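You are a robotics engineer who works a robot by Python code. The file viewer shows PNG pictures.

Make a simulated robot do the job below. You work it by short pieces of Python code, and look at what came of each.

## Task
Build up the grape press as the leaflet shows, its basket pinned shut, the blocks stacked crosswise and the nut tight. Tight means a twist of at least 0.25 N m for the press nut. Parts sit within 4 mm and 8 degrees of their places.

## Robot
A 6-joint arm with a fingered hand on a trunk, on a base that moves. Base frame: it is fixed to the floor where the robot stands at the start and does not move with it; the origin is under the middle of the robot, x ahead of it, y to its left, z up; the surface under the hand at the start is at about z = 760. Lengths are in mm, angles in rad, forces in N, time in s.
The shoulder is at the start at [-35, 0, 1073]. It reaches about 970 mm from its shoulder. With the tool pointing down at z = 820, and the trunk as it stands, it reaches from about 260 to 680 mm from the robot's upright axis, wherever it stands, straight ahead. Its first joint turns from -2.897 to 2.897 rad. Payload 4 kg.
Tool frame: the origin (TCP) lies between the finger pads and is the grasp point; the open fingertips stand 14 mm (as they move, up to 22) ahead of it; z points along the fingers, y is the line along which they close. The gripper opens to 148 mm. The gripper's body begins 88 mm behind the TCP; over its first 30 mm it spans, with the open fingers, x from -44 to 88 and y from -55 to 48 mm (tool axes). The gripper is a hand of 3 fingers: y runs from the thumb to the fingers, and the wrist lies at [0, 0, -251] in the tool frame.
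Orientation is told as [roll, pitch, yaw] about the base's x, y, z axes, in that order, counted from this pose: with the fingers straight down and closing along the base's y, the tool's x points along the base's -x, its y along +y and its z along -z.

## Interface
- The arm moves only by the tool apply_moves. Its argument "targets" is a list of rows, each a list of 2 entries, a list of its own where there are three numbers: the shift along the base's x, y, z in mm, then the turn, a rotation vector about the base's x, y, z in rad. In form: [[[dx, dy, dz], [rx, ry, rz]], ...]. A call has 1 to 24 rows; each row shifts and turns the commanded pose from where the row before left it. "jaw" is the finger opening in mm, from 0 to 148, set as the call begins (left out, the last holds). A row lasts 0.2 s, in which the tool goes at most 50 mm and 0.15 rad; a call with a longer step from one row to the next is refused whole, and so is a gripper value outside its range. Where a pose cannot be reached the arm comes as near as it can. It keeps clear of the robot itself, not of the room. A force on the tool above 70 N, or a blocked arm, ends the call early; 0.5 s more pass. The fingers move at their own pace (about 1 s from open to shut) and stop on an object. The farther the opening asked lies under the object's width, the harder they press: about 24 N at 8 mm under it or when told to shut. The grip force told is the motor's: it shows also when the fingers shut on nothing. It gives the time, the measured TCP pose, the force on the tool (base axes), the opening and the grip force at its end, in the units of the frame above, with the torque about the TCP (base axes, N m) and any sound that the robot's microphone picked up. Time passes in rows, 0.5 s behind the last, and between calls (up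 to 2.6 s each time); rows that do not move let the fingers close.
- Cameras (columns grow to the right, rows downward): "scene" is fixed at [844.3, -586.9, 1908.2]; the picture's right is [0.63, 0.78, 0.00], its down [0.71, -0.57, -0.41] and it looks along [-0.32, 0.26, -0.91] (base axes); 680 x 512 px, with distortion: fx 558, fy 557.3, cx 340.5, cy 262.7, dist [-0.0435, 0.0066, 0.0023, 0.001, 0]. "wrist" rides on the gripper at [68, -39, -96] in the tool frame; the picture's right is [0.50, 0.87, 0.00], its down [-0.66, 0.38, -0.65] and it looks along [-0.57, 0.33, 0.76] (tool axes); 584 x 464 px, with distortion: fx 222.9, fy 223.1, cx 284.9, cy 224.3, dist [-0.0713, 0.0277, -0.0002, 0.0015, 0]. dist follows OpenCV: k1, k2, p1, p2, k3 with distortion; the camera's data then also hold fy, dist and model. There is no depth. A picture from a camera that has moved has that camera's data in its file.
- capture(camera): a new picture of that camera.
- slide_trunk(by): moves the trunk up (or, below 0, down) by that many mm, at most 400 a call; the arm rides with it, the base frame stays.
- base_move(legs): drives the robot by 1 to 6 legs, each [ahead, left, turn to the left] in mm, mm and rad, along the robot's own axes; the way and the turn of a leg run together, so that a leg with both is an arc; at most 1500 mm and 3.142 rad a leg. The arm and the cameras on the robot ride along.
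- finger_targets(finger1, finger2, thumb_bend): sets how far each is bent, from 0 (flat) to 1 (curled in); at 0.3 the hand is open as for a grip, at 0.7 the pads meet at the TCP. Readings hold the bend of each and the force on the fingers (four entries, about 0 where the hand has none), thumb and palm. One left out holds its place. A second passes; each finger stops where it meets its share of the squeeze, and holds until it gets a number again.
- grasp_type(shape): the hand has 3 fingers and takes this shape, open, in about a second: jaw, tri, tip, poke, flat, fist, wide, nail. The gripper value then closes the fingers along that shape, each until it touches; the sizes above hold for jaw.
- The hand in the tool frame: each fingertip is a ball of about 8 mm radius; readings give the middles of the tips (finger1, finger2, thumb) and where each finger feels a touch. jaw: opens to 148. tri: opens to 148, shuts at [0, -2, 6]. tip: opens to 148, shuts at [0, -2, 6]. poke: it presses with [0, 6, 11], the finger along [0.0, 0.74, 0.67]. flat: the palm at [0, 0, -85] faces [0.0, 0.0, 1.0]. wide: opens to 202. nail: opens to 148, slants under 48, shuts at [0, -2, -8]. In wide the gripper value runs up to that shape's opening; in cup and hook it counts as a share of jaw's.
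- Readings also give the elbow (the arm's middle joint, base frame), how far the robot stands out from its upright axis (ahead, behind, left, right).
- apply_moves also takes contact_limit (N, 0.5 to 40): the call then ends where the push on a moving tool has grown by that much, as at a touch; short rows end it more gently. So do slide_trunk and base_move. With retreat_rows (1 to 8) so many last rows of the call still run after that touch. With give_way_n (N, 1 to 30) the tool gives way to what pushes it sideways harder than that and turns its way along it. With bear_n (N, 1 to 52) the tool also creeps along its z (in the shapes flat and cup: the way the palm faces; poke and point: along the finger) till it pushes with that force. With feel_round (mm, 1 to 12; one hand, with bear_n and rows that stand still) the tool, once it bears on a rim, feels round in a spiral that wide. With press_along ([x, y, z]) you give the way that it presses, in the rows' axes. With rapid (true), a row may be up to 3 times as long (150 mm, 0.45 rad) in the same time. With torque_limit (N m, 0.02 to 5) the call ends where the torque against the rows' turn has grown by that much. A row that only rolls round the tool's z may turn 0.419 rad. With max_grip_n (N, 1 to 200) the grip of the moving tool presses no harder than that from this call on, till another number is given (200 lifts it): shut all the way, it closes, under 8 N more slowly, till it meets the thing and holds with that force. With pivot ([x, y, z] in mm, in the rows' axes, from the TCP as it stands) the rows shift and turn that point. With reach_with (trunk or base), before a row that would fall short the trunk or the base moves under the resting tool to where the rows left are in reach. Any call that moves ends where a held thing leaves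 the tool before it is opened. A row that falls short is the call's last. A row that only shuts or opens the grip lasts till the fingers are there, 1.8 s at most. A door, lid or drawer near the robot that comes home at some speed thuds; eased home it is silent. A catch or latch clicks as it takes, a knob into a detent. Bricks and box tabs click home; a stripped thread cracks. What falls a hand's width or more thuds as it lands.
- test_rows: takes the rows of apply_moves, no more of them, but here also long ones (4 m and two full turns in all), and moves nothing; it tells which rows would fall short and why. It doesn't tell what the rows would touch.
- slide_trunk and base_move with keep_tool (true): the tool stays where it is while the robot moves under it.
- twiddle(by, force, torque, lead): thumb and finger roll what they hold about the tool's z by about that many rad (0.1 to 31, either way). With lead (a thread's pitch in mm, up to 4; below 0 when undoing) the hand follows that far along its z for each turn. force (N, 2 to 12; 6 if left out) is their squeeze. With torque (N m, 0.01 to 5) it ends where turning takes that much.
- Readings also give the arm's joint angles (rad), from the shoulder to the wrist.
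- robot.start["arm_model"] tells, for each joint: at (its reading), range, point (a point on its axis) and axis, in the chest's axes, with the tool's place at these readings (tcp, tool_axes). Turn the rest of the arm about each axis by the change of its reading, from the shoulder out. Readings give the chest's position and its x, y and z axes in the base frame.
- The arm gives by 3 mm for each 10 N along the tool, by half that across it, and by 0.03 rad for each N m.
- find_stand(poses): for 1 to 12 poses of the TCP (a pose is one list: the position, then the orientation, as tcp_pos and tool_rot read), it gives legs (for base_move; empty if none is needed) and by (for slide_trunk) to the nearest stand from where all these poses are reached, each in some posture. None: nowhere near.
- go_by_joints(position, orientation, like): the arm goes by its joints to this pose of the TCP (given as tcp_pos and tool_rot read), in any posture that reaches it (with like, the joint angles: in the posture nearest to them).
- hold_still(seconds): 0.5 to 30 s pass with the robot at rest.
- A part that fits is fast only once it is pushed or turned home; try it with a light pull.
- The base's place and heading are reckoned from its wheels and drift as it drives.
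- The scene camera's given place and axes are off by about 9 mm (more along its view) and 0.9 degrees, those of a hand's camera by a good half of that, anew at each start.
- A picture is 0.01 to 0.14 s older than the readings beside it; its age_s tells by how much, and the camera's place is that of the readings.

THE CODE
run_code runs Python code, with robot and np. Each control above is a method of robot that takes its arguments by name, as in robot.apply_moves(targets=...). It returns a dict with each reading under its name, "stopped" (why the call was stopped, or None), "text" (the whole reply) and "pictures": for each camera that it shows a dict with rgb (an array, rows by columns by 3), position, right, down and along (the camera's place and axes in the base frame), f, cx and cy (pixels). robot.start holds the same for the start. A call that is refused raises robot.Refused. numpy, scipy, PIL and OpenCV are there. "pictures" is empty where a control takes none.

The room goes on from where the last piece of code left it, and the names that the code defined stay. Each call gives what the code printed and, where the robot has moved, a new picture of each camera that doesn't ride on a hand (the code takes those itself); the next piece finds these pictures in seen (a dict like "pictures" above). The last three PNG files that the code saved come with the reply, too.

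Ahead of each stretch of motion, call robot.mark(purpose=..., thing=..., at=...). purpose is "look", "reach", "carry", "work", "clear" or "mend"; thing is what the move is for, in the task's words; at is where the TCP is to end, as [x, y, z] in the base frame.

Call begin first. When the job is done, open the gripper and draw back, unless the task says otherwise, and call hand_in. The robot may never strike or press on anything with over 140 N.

Request:
begin()

```text
The code runs in /workdir/runs/start0.
time: 0.0
tcp_pos: [341.6, -46.5, 1132.8]
tool_rot: [0.001, 0.001, 0.0]
contact_force: [0.5, 0.3, 0.1]
moment: [-0.05, -0.01, 0.01]
finger_gap: 147.8
finger_force: 0.0
shape: jaw
bend: [0.3, 0.3, 0.3]
finger forces: [0.0, 0.0, 0.1, 0.0, 0.0, 0.0]
fingertips: [[70.6, 41.3, 5.8], [-71.1, 40.9, 5.5], [-0.1, -81.3, 6.5]]
joint angles: [0.147, -0.168, 0.0, 1.861, 0.026, 1.281, -1.721]
elbow: [6.4, 4.3, 1447.4]
trunk travel left (down, up): [-225.0, 92.0]
robot x, y, heading: [2.7, -1.8, -0.001]
stands out: [425.0, 302.0, 355.0, 260.0]
chest position: [-63.2, -0.4, 1077.6]
chest axes: [[0.9857, 0.0, -0.1686], [0.0, 1.0, 0.0], [0.1686, 0.0, 0.9857]]
at 0 s; pictures: scene
```

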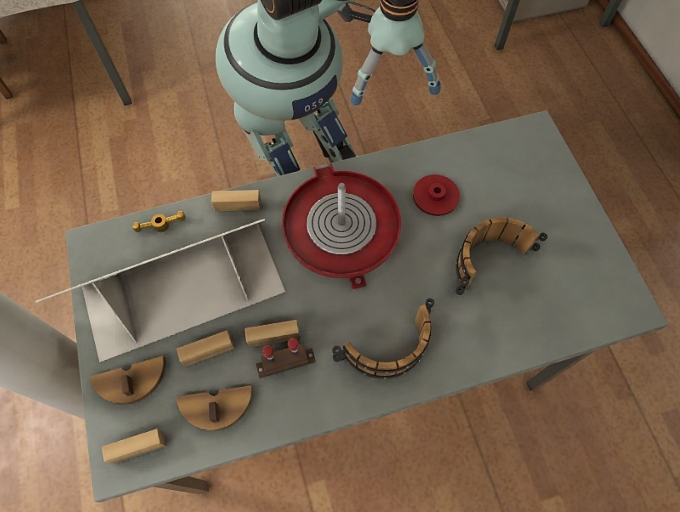

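```python
import numpy as np, cv2
from PIL import Image
print(robot.start.keys())
for k,v in robot.start.items():
    if k not in('pictures','text'): print(k,v)
p=robot.start['pictures']
for c in p:
    print(c,{k:v for k,v in p[c].items() if k!='rgb'})
r=robot.capture(camera='wrist')
print(r.keys())
print(r['text'])
w=r['pictures']['wrist']
print({k:v for k,v in w.items() if k!='rgb'})
Image.fromarray(w['rgb']).resize((1168,928),Image.LANCZOS).save('w0.png')
s=p['scene']['rgb']
Image.fromarray(s).resize((2040,1536),Image.LANCZOS).save('s0.png')
```

```text
dict_keys(['stopped', 'text', 'time', 'tcp_pos', 'tool_rot', 'contact_force', 'moment', 'finger_gap', 'finger_force', 'shape', 'bend', 'finger forces', 'fingertips', 'joint angles', 'elbow', 'trunk travel left (down, up)', 'robot x, y, heading', 'stands out', 'chest position', 'chest axes', 'pictures', 'arm_model'])
stopped None
time 0.0
tcp_pos [341.6, -46.5, 1132.8]
tool_rot [0.001, 0.001, 0.0]
contact_force [0.5, 0.3, 0.1]
moment [-0.05, -0.01, 0.01]
finger_gap 147.8
finger_force 0.0
shape jaw
bend [0.3, 0.3, 0.3]
finger forces [0.0, 0.0, 0.1, 0.0, 0.0, 0.0]
fingertips [[70.6, 41.3, 5.8], [-71.1, 40.9, 5.5], [-0.1, -81.3, 6.5]]
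joint angles [0.147, -0.168, 0.0, 1.861, 0.026, 1.281, -1.721]
elbow [6.4, 4.3, 1447.4]
trunk travel left (down, up) [-225.0, 92.0]
robot x, y, heading [2.7, -1.8, -0.001]
stands out [425.0, 302.0, 355.0, 260.0]
chest position [-63.2, -0.4, 1077.6]
chest axes [[0.9857, 0.0, -0.1686], [0.0, 1.0, 0.0], [0.1686, 0.0, 0.9857]]
arm_model {'at': [0.14573, -0.16773, 0.0, 1.8607, 0.02548, 1.2809, -1.72177], 'range': [[-2.86234, 2.86234], [-1.46608, 2.05949], [0.0, 0.0], [0.03491, 2.56563], [-2.86234, 2.86234], [-2.00713, 2.00713], [-3.00197, 3.00197]], 'point': [[30.0, 0.0, -167.5], [30.0, 0.0, 0.0], [11.4, 2.7, 110.7], [5.2, 3.6, 375.5], [118.4, -13.0, 399.8], [349.2, -46.9, 371.1], [361.0, -46.9, 302.1]], 'axis': [[0.0, 0.0, -1.0], [0.1452, 0.9894, 0.0], [0.0, 0.0, 0.0], [0.1452, 0.9894, 0.0], [0.982, -0.1442, -0.1218], [0.1483, 0.9886, 0.0253], [0.1689, -0.0001, -0.9856]], 'slides': [False, False, False, False, False, False, False], 'tcp': [391.5, -46.9, 124.1], 'tool_axes': [[-0.9856, 0.0, -0.1689], [0.0, 1.0, -0.0001], [0.1689, -0.0001, -0.9856]]}
scene {'position': array([ 844.3, -586.9, 1908.2]), 'right': array([0.6276, 0.7785, 0.    ]), 'down': array([ 0.7106, -0.5729, -0.4085]), 'along': array([-0.318 ,  0.2564, -0.9128]), 'f': 558.0, 'cx': 340.5, 'cy': 262.7, 'fy': 557.3, 'dist': array([-0.0435,  0.0066,  0.0023,  0.001 ,  0.    ]), 'model': 'radial', 'age_s': 0.052}
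wrist {'position': array([ 274.6,  -86.4, 1231.7]), 'right': array([-4.994e-01,  8.663e-01, -5.000e-04]), 'down': array([0.6549, 0.3778, 0.6545]), 'along': array([ 0.5672,  0.3265, -0.7561]), 'f': 222.9, 'cx': 284.9, 'cy': 224.3, 'fy': 223.1, 'dist': array([-0.0713,  0.0277, -0.0002,  0.0015,  0.    ]), 'model': 'radial', 'age_s': 0.036}
dict_keys(['stopped', 'text', 'taken', 'pictures'])
taken
{'position': array([ 274.6,  -86.4, 1231.7]), 'right': array([-4.994e-01,  8.663e-01, -5.000e-04]), 'down': array([0.6549, 0.3778, 0.6545]), 'along': array([ 0.5672,  0.3265, -0.7561]), 'f': 222.9, 'cx': 284.9, 'cy': 224.3, 'fy': 223.1, 'dist': array([-0.0713,  0.0277, -0.0002,  0.0015,  0.    ]), 'model': 'radial', 'age_s': 0.036}
at 0 s; pictures: w0.png
```

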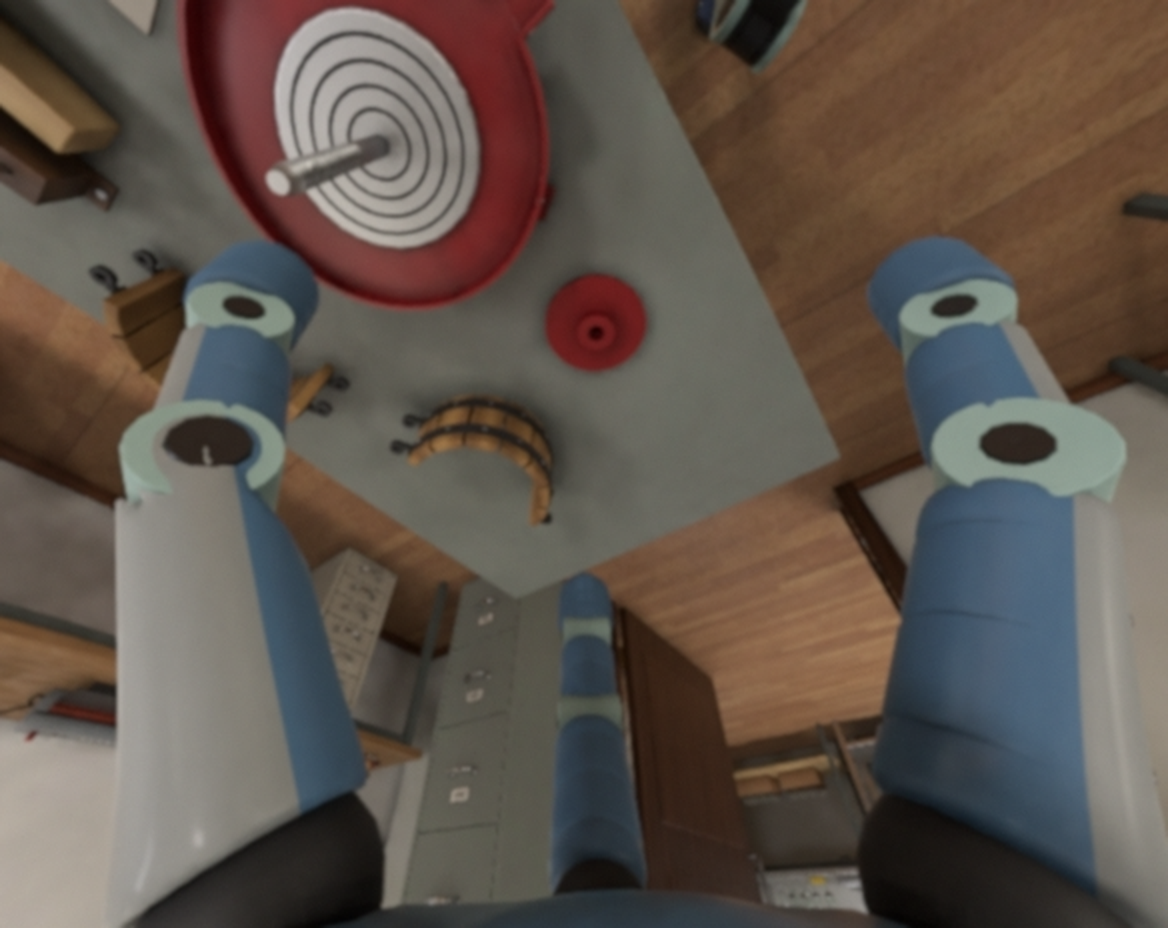

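View /workdir/runs/start0/s0.png

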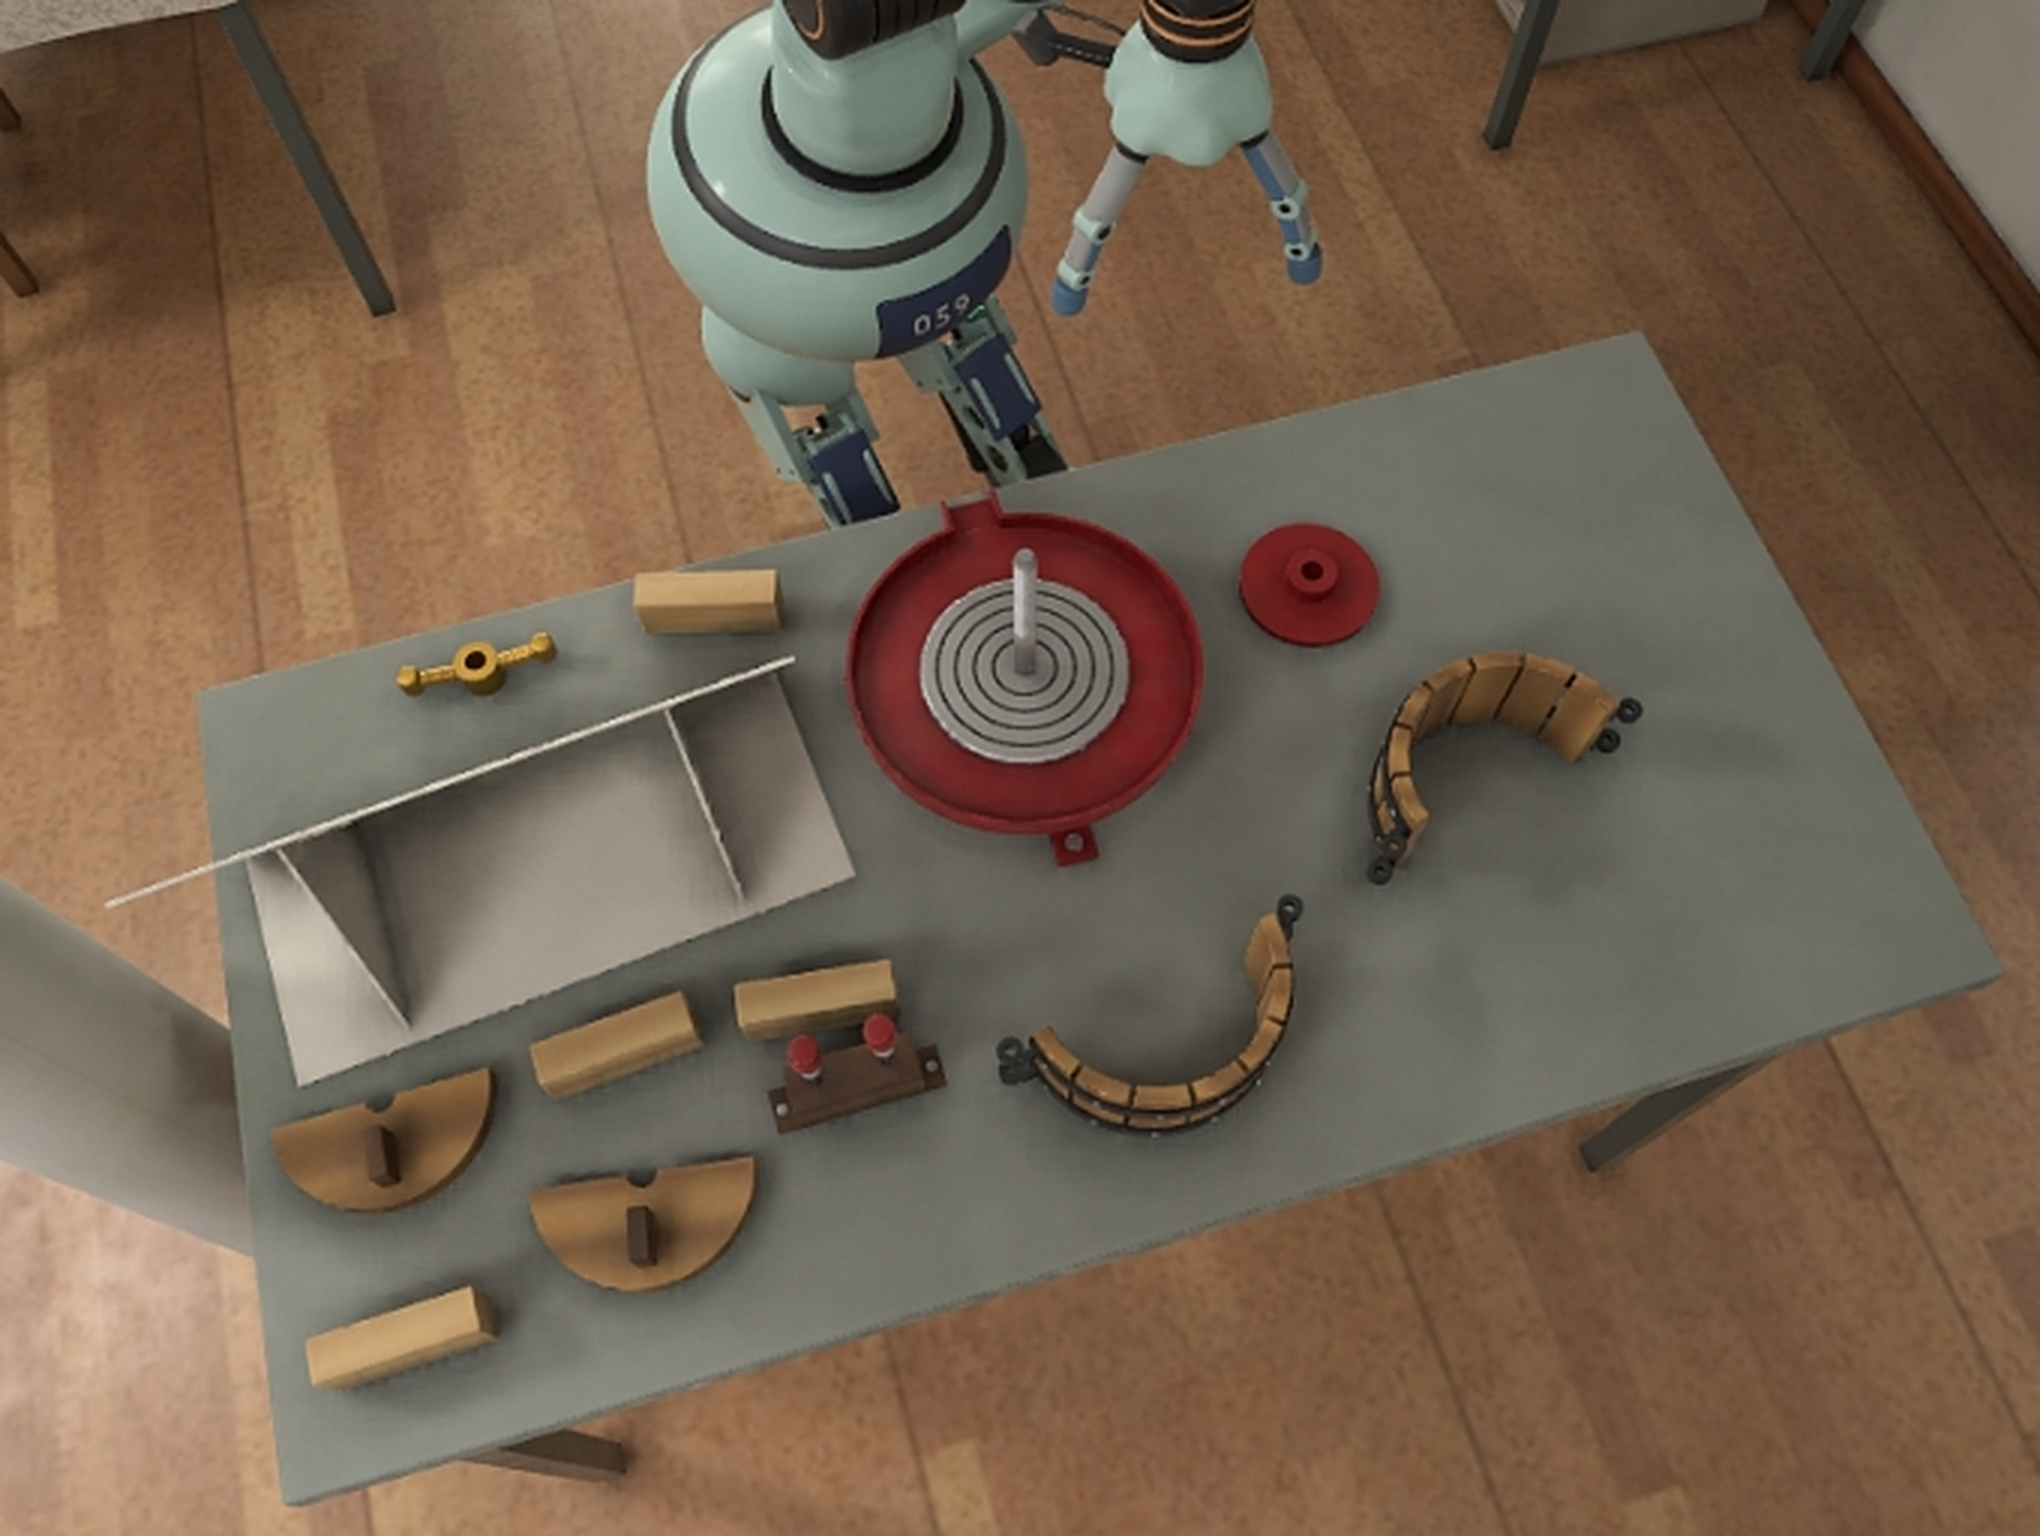

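```python
from scipy.spatial.transform import Rotation as Rot
def Kof(c): return np.array([[c['f'],0,c['cx']],[0,c['fy'],c['cy']],[0,0,1.]])
def Rof(c):
    M=np.array([c['right'],c['down'],c['along']],float)
    U,S,Vt=np.linalg.svd(M); return U@Vt
def ray(c,u,v):
    n=cv2.undistortPointsIter(np.array([[[u,v]]],float),Kof(c),np.array(c['dist'],float),None,None,(cv2.TERM_CRITERIA_COUNT|cv2.TERM_CRITERIA_EPS,50,1e-9))[0,0]
    d=Rof(c).T@np.array([n[0],n[1],1.]); return d/np.linalg.norm(d)
def onz(c,u,v,z):
    d=ray(c,u,v); o=np.array(c['position'],float); return o+d*(z-o[2])/d[2]
def proj(c,P):
    P=np.atleast_2d(np.array(P,float)); X=(P-np.array(c['position']))@Rof(c).T
    uv,_=cv2.projectPoints(X,np.zeros(3),np.zeros(3),Kof(c),np.array(c['dist'],float)); return uv[:,0,:]
def tri(obs):
    A=np.zeros((3,3));b=np.zeros(3)
    for c,u,v in obs:
        d=ray(c,u,v);M=np.eye(3)-np.outer(d,d);A+=M;b+=M@np.array(c['position'])
    P=np.linalg.solve(A,b)
    return P,[np.round(proj(c,P)[0]-[u,v],1) for c,u,v in obs]
np.set_printoptions(precision=1,suppress=True,linewidth=150)
S0=robot.start['pictures']['scene']; W0=w
def s3(u,v): return ((u+.5)/3-.5,(v+.5)/3-.5)
def s2(u,v): return ((u+.5)/2-.5,(v+.5)/2-.5)
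for n,(u,v,z) in dict(tabNL=(198,692,760),tabNR=(1640,332,760),tabFR=(2002,970,760),tabFL=(287,1502,760),base=(1025,668,790),redplate=(1310,585,770),nut=(478,662,785),blockA=(707,590,790),blockB=(615,1035,790),blockC=(815,990,790),blockD=(398,1328,790),hp1=(382,1100,775),hp2=(641,1178,775),pin1=(803,1053,850),pin2=(880,1030,850),standL=(247,865,760),standR=(780,680,760),standFR=(855,875,760),standFL=(300,1085,760),
   h1a=(1010,1050,850),h1b=(1290,908,850),h2a=(1380,870,850),h2b=(1628,710,850)).items():
    print(n,onz(S0,*s3(u,v),z))
print('spindle top',tri([(S0,*s3(1025,558)),(W0,*s2(279,181))]))
print('spindle bottom',tri([(S0,*s3(1025,668)),(W0,*s2(378,146))]))
print('red',tri([(S0,*s3(1312,570)),(W0,*s2(596,332))]))
print('corner',tri([(S0,*s3(1640,332)),(W0,*s2(840,457))]))
print('corner',tri([(S0,*s3(2002,970)),(W0,*s2(516,598))]))
```

```text
tabNL [ -25.6 -713.3  760. ]
tabNR [441.  424.6 760. ]
tabFR [1001.7  199.3  760. ]
tabFL [ 537.3 -943.7  760. ]
base [ 377.6 -208.2  790. ]
redplate [452.5  20.6 770. ]
nut [ 107.8 -528.9  785. ]
blockA [ 169.1 -356.9  790. ]
blockB [ 423.  -607.9  790. ]
blockC [ 483.4 -481.2  790. ]
blockD [ 498.1 -825.6  790. ]
hp1 [ 354.8 -759.9  775. ]
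hp2 [ 511.7 -649.3  775. ]
pin1 [ 532.2 -518.   850. ]
pin2 [ 551.3 -469.8  850. ]
standL [ 129.7 -752.2  760. ]
standR [ 253.9 -352.5  760. ]
standFR [ 420.9 -403.7  760. ]
standFL [ 302.5 -802.5  760. ]
h1a [ 614.8 -412.3  850. ]
h1b [ 656.5 -204.7  850. ]
h2a [ 674.7 -138.5  850. ]
h2b [697.5  84.6 850. ]
spindle top (array([ 387.4, -208.8,  958.3]), [array([3. , 0.2]), array([-3.9, -5.9])])
spindle bottom (array([ 386.8, -207.5,  801.7]), [array([2.8, 0.1]), array([-2.2, -4.3])])
red (array([448.2,  38. , 779. ]), [array([ 4.1, -2.2]), array([-3., -4.])])
corner (array([440.4, 426.2, 776.4]), [array([ 2.3, -4.6]), array([-4.3, -2.4])])
corner (array([1001.4,  203.8,  768.5]), [array([ 3.2, -2.6]), array([-1.5, -1.6])])
at 0 s; pictures: none, as the robot has not moved
```

```python
for z in (900,950,1000,1050,1100):
    a=onz(S0,*s3(108,905),z);b=onz(S0,*s3(793,660),z);print(z,a,b,np.linalg.norm(a-b))
def crop(c,box,k,name):
    im=Image.fromarray(c['rgb']).crop(box); im.resize((im.width*k,im.height*k),Image.BICUBIC).save(name)
crop(S0,(420,160,580,320),7,'a.png')
crop(S0,(310,280,470,400),7,'b.png')
crop(S0,(80,300,330,480),5,'c.png')
```

```text
900 [ 184.  -817.1  900. ] [ 318.9 -365.2  900. ] 471.6611478360134
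950 [ 216.7 -805.7  950. ] [ 344.9 -376.2  950. ] 448.2698986872327
1000 [ 249.5 -794.3 1000. ] [ 371.  -387.2 1000. ] 424.878649538452
1050 [ 282.2 -782.9 1050. ] [ 397.  -398.2 1050. ] 401.4874003896714
1100 [ 315.  -771.5 1100. ] [ 423.1 -409.1 1100. ] 378.09615124089066
at 0 s; pictures: a.png, b.png, c.png
```

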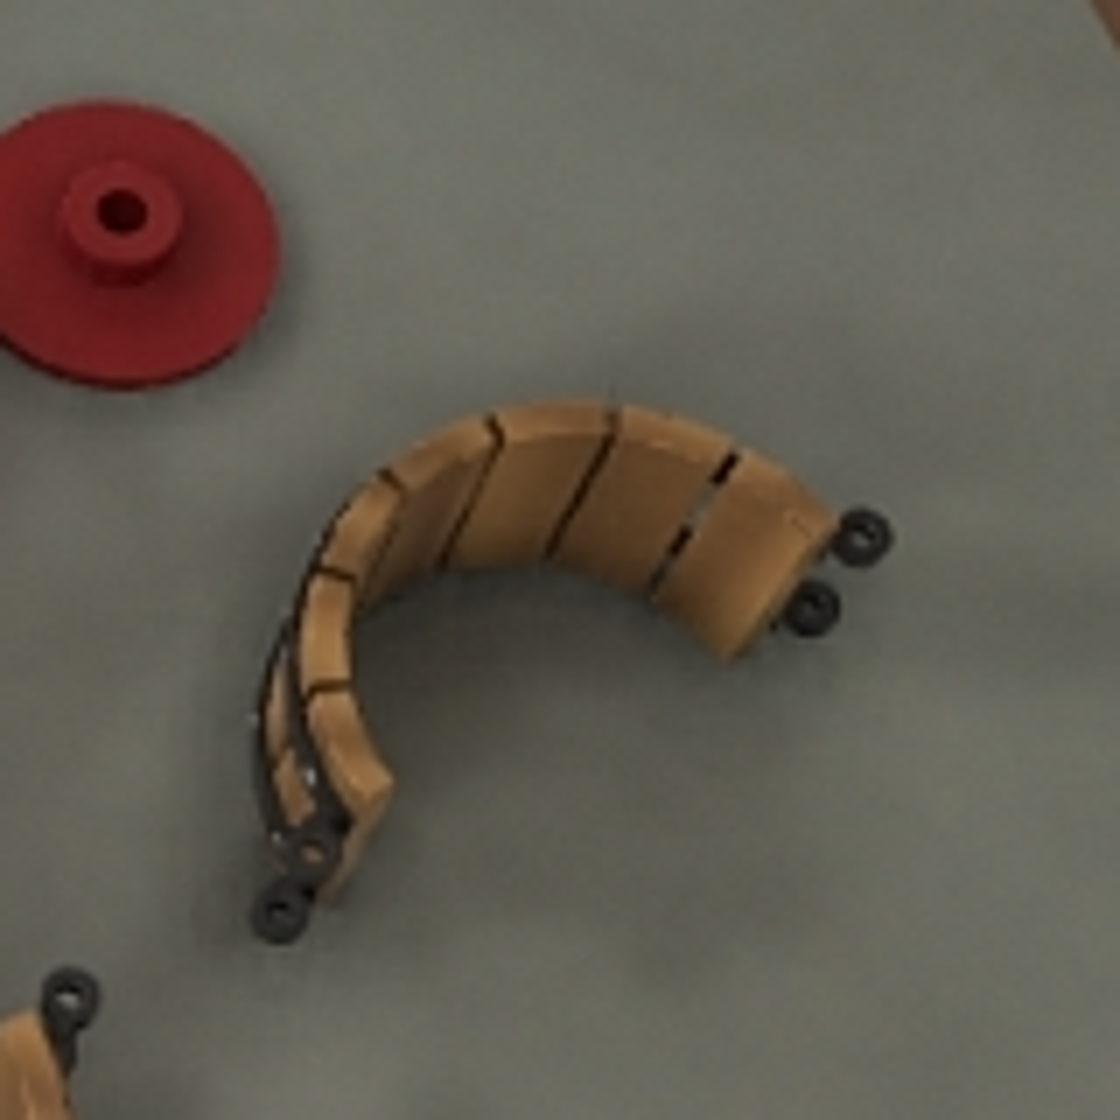

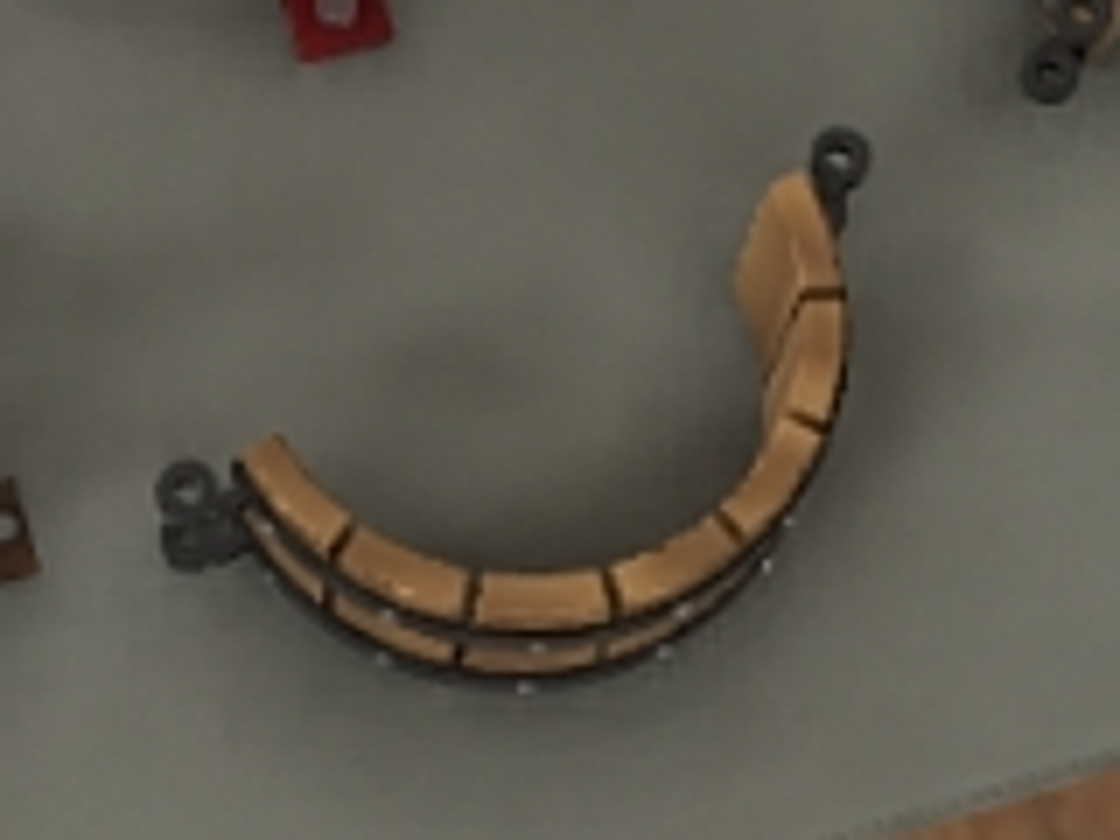

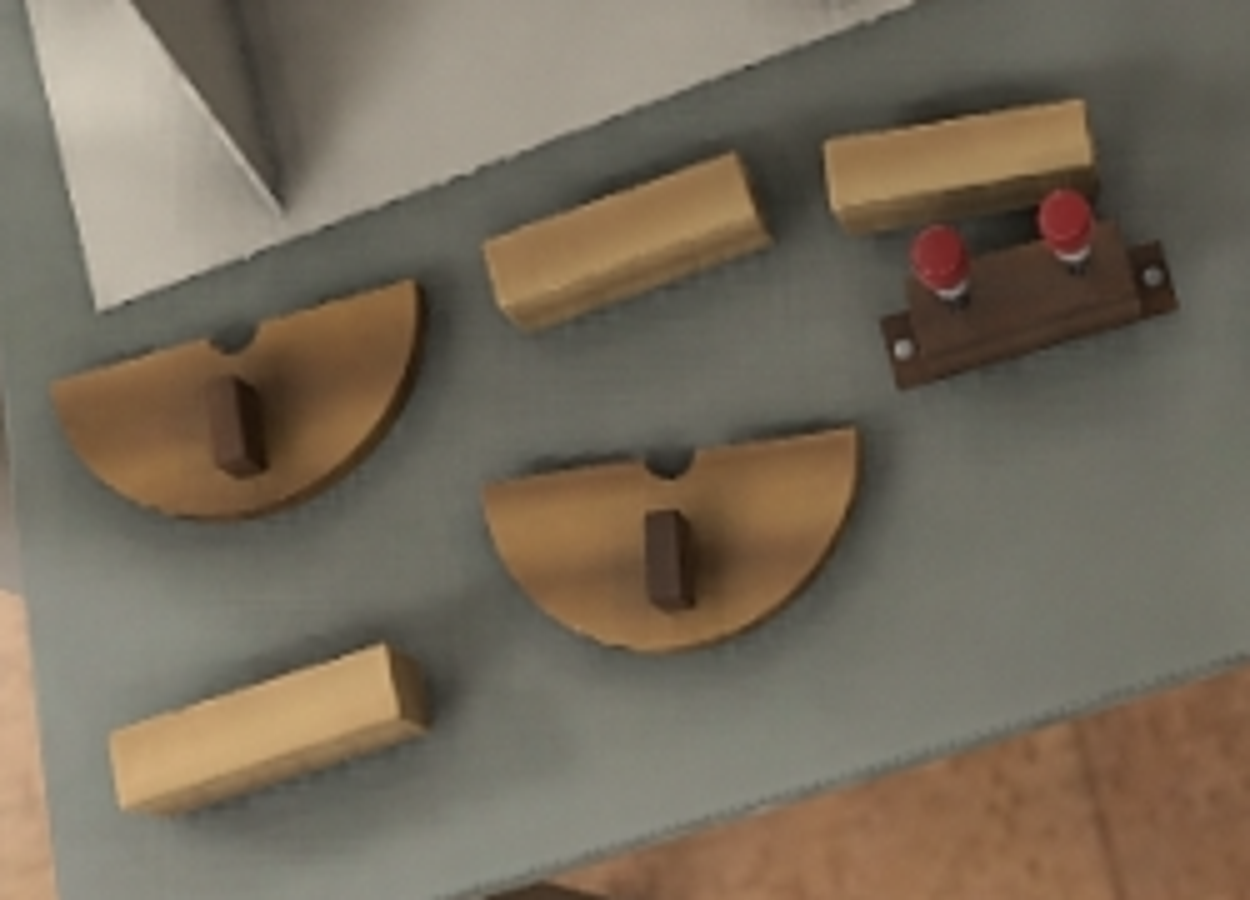

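```python
R0=np.diag([-1.,1,-1])
def Rtool(rpy): return Rot.from_euler('xyz',rpy).as_matrix()@R0
def rpy(R): return Rot.from_matrix(R@R0).as_euler('xyz')
def Ryaw(deg): return Rtool([0,0,np.radians(deg)])
ST={'r':robot.start}
LOG=[]
def cur():
    r=ST['r']; return np.array(r['tcp_pos'],float),Rtool(r['tool_rot'])
def show(r,full=False):
    print('t',r['time'],'stop',r['stopped'],'pos',r['tcp_pos'],'rpy°',np.degrees(r['tool_rot']).round(1),'F',r['contact_force'],'M',r['moment'],'gap',r['finger_gap'],'ff',r['finger_force'])
    print('   q',r['joint angles'],'tips',r['fingertips'],'fF',r['finger forces'],'base',r['robot x, y, heading'])
    ex=[l for l in r['text'].split('\n') if not any(l.startswith(k) for k in ('time','tcp_pos','tool_rot','contact_force','moment','finger_gap','finger_force','shape','bend','finger forces','fingertips','joint angles','elbow','trunk travel','robot x','stands out','chest'))]
    if ex: print('   ',ex)
def note(r):
    ST['r']=r; LOG.append(r); show(r); return r
def mkrows(wps,start=None,v=45.,wv=0.13,ease=True,blend=25.):
    """smooth rows through waypoints [(p,R),...]"""
    p0,Ra=start if start is not None else cur()
    P=[np.array(p0,float)];Q=[Rot.from_matrix(Ra)]
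    for p,R in wps:
        P.append(np.array(p,float));Q.append(Rot.from_matrix(R) if R is not None else Q[-1])
    dp=[];dq=[]
    for i in range(len(P)-1):
        rv=(Q[i+1]*Q[i].inv()).as_rotvec()
        n=max(1,int(np.ceil(max(np.linalg.norm(P[i+1]-P[i])/v,np.linalg.norm(rv)/wv)*20)))
        for k in range(n):
            dp.append(P[i]+(P[i+1]-P[i])*k/n);dq.append(Rot.from_rotvec(rv*k/n)*Q[i])
    dp.append(P[-1]);dq.append(Q[-1]);dp=np.array(dp)
    h=int(blend/v*20)
    if h>0 and len(wps)>1:
        sm=dp.copy()
        for i in range(len(dp)):
            k=min(h,i,len(dp)-1-i); sm[i]=dp[i-k:i+k+1].mean(0)
        dp=sm
    T=(len(dp)-1)/20.
    if ease and T>1.0:
        n=int(np.ceil(T+1.2)); wts=np.ones(n); wts[0]=.55; wts[-1]=.4
        if n>3: wts[-2]=.85
    else:
        n=max(1,int(np.ceil(T))); wts=np.ones(n)
    s=np.r_[0,np.cumsum(wts)]/wts.sum(); idx=np.round(s*(len(dp)-1)).astype(int)
    return [[(dp[b]-dp[a]).tolist(),(dq[b]*dq[a].inv()).as_rotvec().tolist()] for a,b in zip(idx[:-1],idx[1:])]
def run(rows,**kw):
    for i in range(0,len(rows),24):
        r=robot.apply_moves(targets=rows[i:i+24],**kw); note(r)
        if r['stopped']: break
    return r
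def go(wps,v=45.,wv=0.13,blend=25.,ease=True,start=None,**kw):
    return run(mkrows(wps,start=start,v=v,wv=wv,blend=blend,ease=ease),**kw)
def test(wps,start=None):
    p,R=start if start is not None else cur(); rows=[]
    for q,S in wps:
        if S is None: S=R
        rows.append([(np.array(q,float)-p).tolist(),Rot.from_matrix(S@R.T).as_rotvec().tolist()]);p,R=np.array(q,float),S
    print(robot.test_rows(targets=rows)['text'])
PICS={}
def cap(name,k=2,cam='wrist'):
    c=robot.capture(camera=cam)['pictures'][cam]; c=dict(c); c['tcp']=cur(); c['rd']=ST['r']; PICS[name]=c
    im=Image.fromarray(c['rgb']); im.resize((im.width*k,im.height*k),Image.BICUBIC).save(name+'.png'); return c
p,R=cur()
Rct=R.T@Rof(W0).T; pct=R.T@(W0['position']-p); print(np.round(Rct,3).tolist(),pct)
def camat(p,R):
    c={k:W0[k] for k in('f','fy','cx','cy','dist')}; M=R@Rct
    c.update(position=np.array(p)+R@pct,right=M[:,0],down=M[:,1],along=M[:,2]); return c
LC=np.array([258,-572,893.]); hz=np.array([0.296,0.955,0]); fw=np.array([0.955,-0.296,0]); up=np.array([0,0,1.])
el=np.radians(33); dview=fw*np.cos(el)-up*np.sin(el)
ela=el+np.radians(-21)
al=fw*np.cos(ela)-up*np.sin(ela); rt=hz; dn=np.cross(al,rt)
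Rlook=np.c_[rt,dn,al]@Rct.T; pc=LC-dview*290; plook=pc-Rlook@pct
print(plook,np.degrees(rpy(Rlook)),Rlook[:,2],plook-251*Rlook[:,2],pc)
corn=[[130,-752,760],[254,-352,760],[385,-393,1028],[266,-788,1028]]
print(proj(camat(plook,Rlook),corn))
test([(plook,Rlook)])
```

```text
[[0.499, -0.654, -0.568], [0.866, 0.379, 0.326], [0.002, -0.655, 0.756]] [ 67.1 -39.8 -98.9]
[ 142.4 -535.  1019.1] [ 20.8 -31.5 -53.1] [ 0.6 -0.2 -0.8] [  -2.3 -490.6 1219.3] [  25.7 -500.  1050.9]
[[ 90.   -7.4]
 [481.3  -8.6]
 [431.5 254. ]
 [143.8 254.1]]
every row is in reach
fingertips at the last pose, as now bent (base frame): [[136.0, -459.0, 991.0], [209.0, -556.0, 1065.0], [94.0, -595.0, 991.0]]
at 0 s; pictures: scene
```

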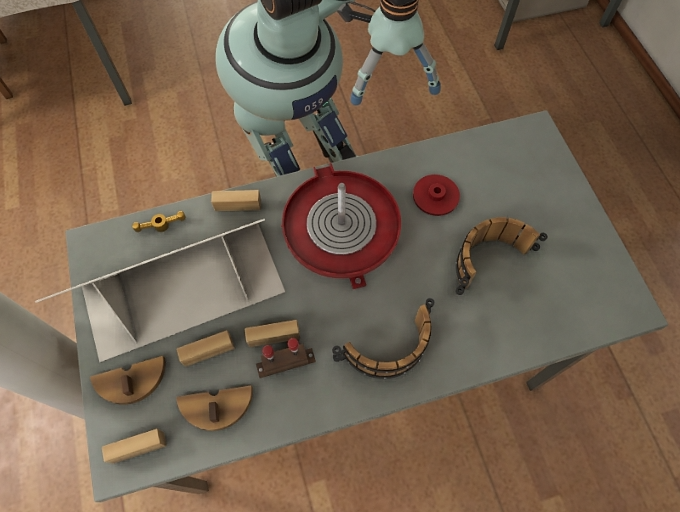

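```python
ela=el+np.radians(-18)
al=fw*np.cos(ela)-up*np.sin(ela); rt=hz; dn=np.cross(al,rt)
Rlook=np.c_[rt,dn,al]@Rct.T; pc=LC-dview*290; plook=pc-Rlook@pct
PICS['w0']=dict(W0,tcp=cur()); PICS['s0']=S0
robot.mark(purpose='look',thing='leaflet',at=plook.tolist())
go([([270,-300,1090],Rot.from_rotvec(0.55*Rot.from_matrix(Rlook@cur()[1].T).as_rotvec()).as_matrix()@cur()[1]),(plook,Rlook)],blend=100)
c=cap('w1')
im=Image.fromarray(c['rgb']).crop((60,0,520,300)).rotate(180); im.resize((im.width*4,im.height*4),Image.LANCZOS).save('leaf.png')
```

```text
t 3.3 stop None pos [141.8, -535.1, 1015.8] rpy° [ 18.6 -29.1 -52.2] F [-0.3, 0.4, 0.6] M [-0.02, 0.01, -0.03] gap 147.8 ff 0.1
   q [1.538, 0.426, 0.0, 1.763, 0.941, 0.958, -2.838] tips [[70.6, 41.3, 5.8], [-71.1, 40.9, 5.5], [-0.1, -81.3, 6.5]] fF [0.1, 0.0, 0.0, 0.1, 0.0, 0.1] base [2.7, -1.8, -0.001]
    ["joints allow a turn about the tool's z of: [5.76, -0.175]"]
at 3 s; pictures: scene, w1.png, leaf.png
```

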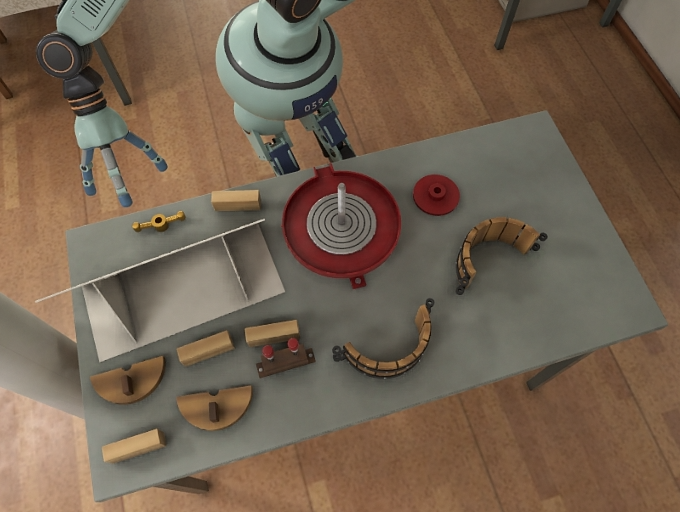

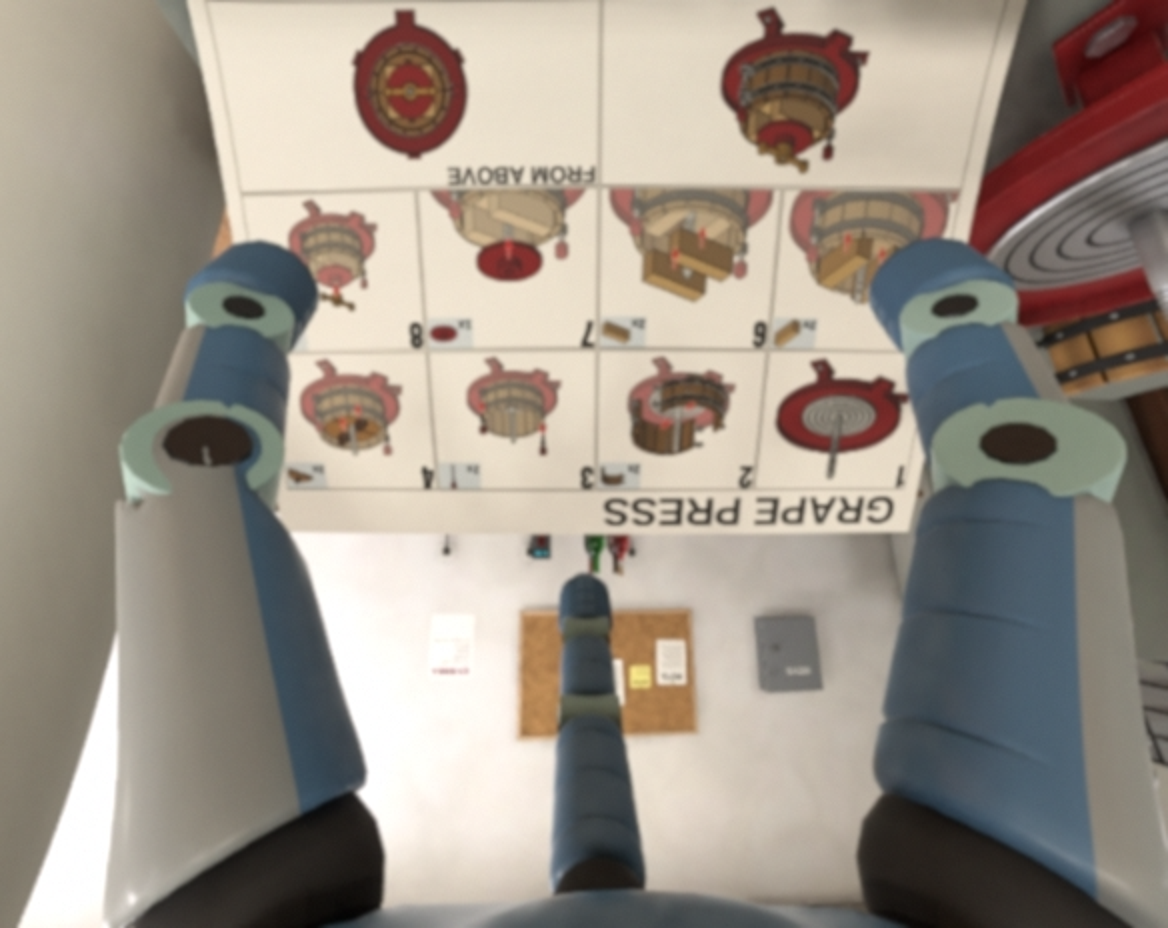

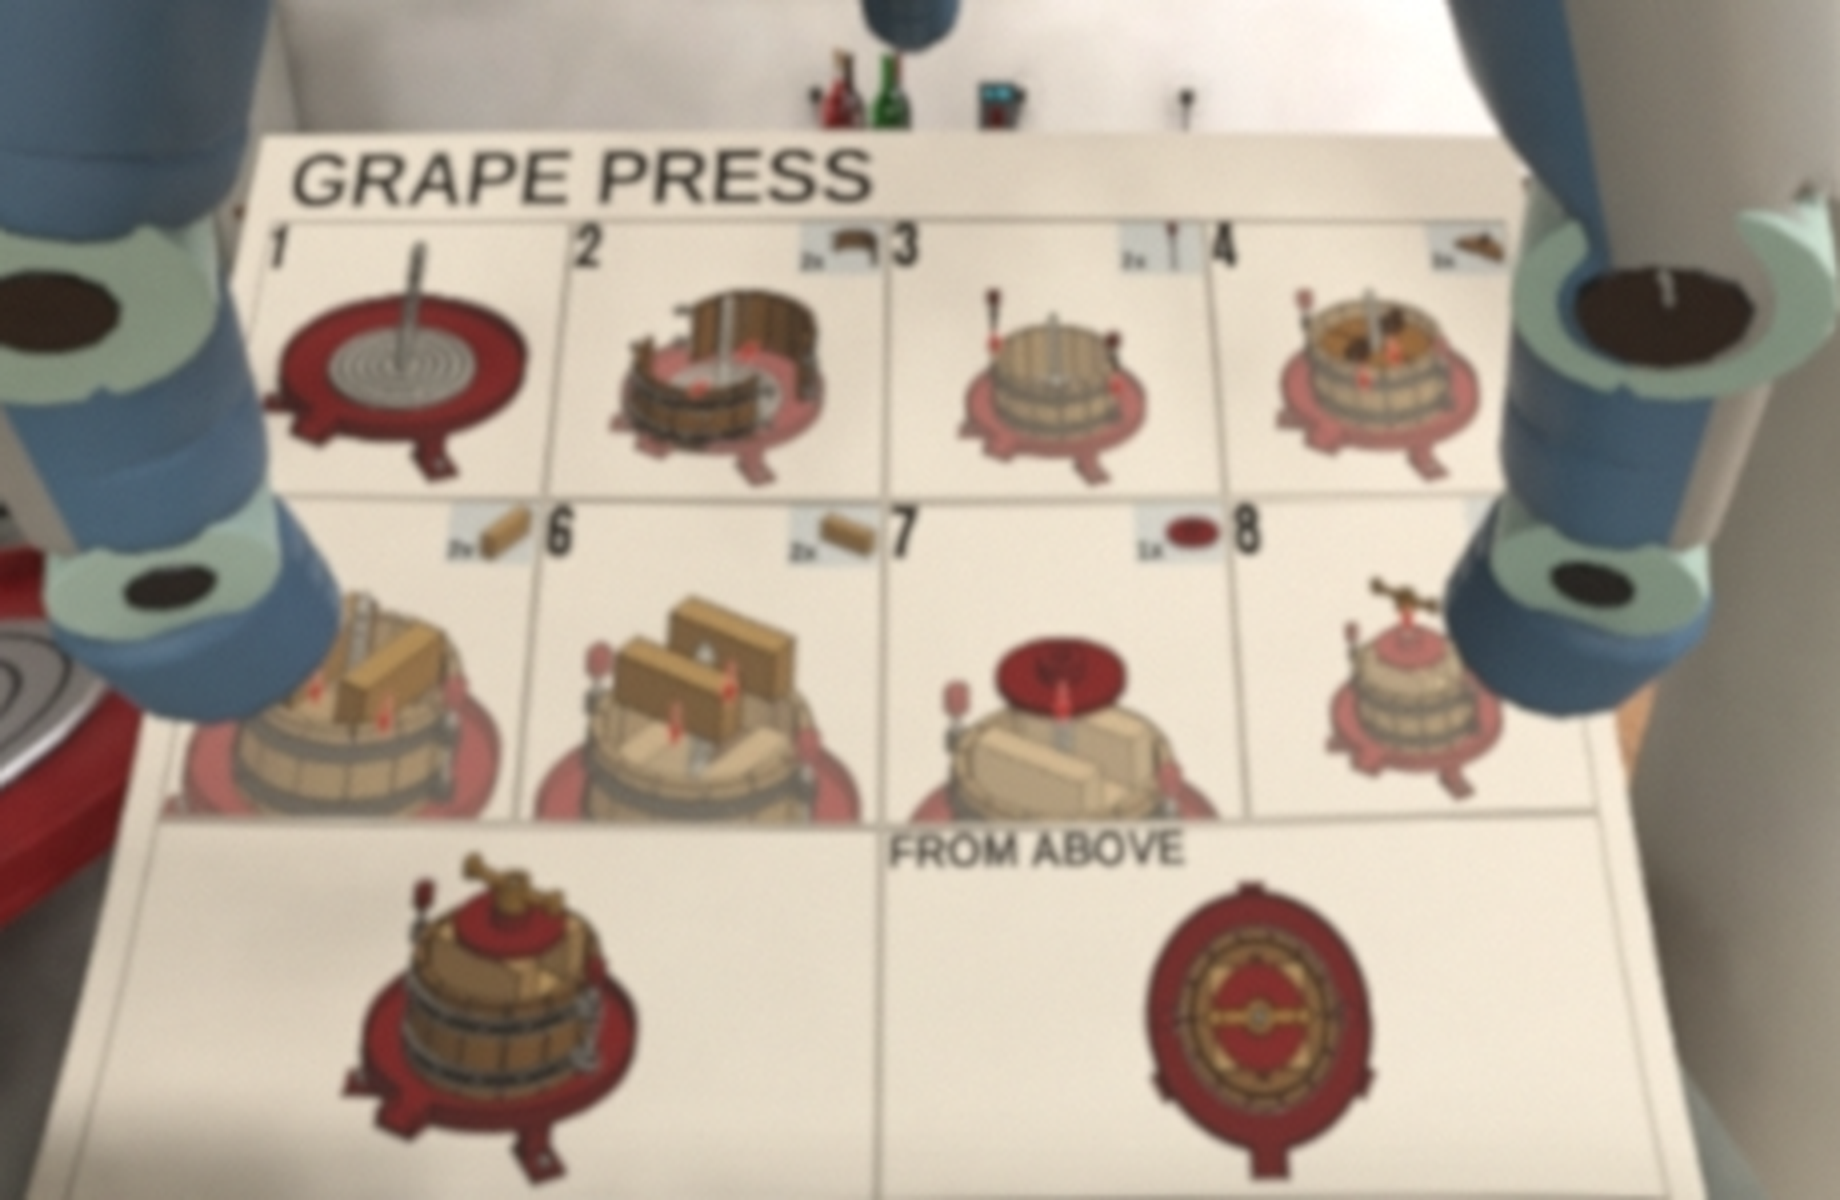

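```python
c=PICS['w1']
# sheet plane
def fitsheet():
    from scipy.optimize import least_squares
    o=np.array([130,-752,760.])
    return
nrm=np.array([-0.866,0.268,0.423]); nrm/=np.linalg.norm(nrm)
ex=-hz/np.linalg.norm(hz); ex=ex-nrm*(ex@nrm); ex/=np.linalg.norm(ex); ey=np.cross(nrm,ex)
print(ex,ey)
def rect(c,o,ex,ey,x0,x1,y0,y1,k):
    xs=np.arange(x0,x1,1/k);ys=np.arange(y1,y0,-1/k)
    X,Y=np.meshgrid(xs,ys);P=o+X[...,None]*ex+Y[...,None]*ey
    uv=proj(c,P.reshape(-1,3)).reshape(X.shape+(2,)).astype(np.float32)
    return cv2.remap(c['rgb'],uv[...,0],uv[...,1],cv2.INTER_LANCZOS4)
im=rect(c,LC,ex,ey,-230,230,-170,170,4)
def sharp(im,s=5,a=1.2):
    f=im.astype(np.float32); return np.clip(f+a*(f-cv2.GaussianBlur(f,(0,0),s)),0,255).astype(np.uint8)
Image.fromarray(sharp(im)).save('leaf.png')
```

```text
[-0.3 -1.  -0. ] [ 0.4 -0.1  0.9]
at 3 s; pictures: leaf.png
```

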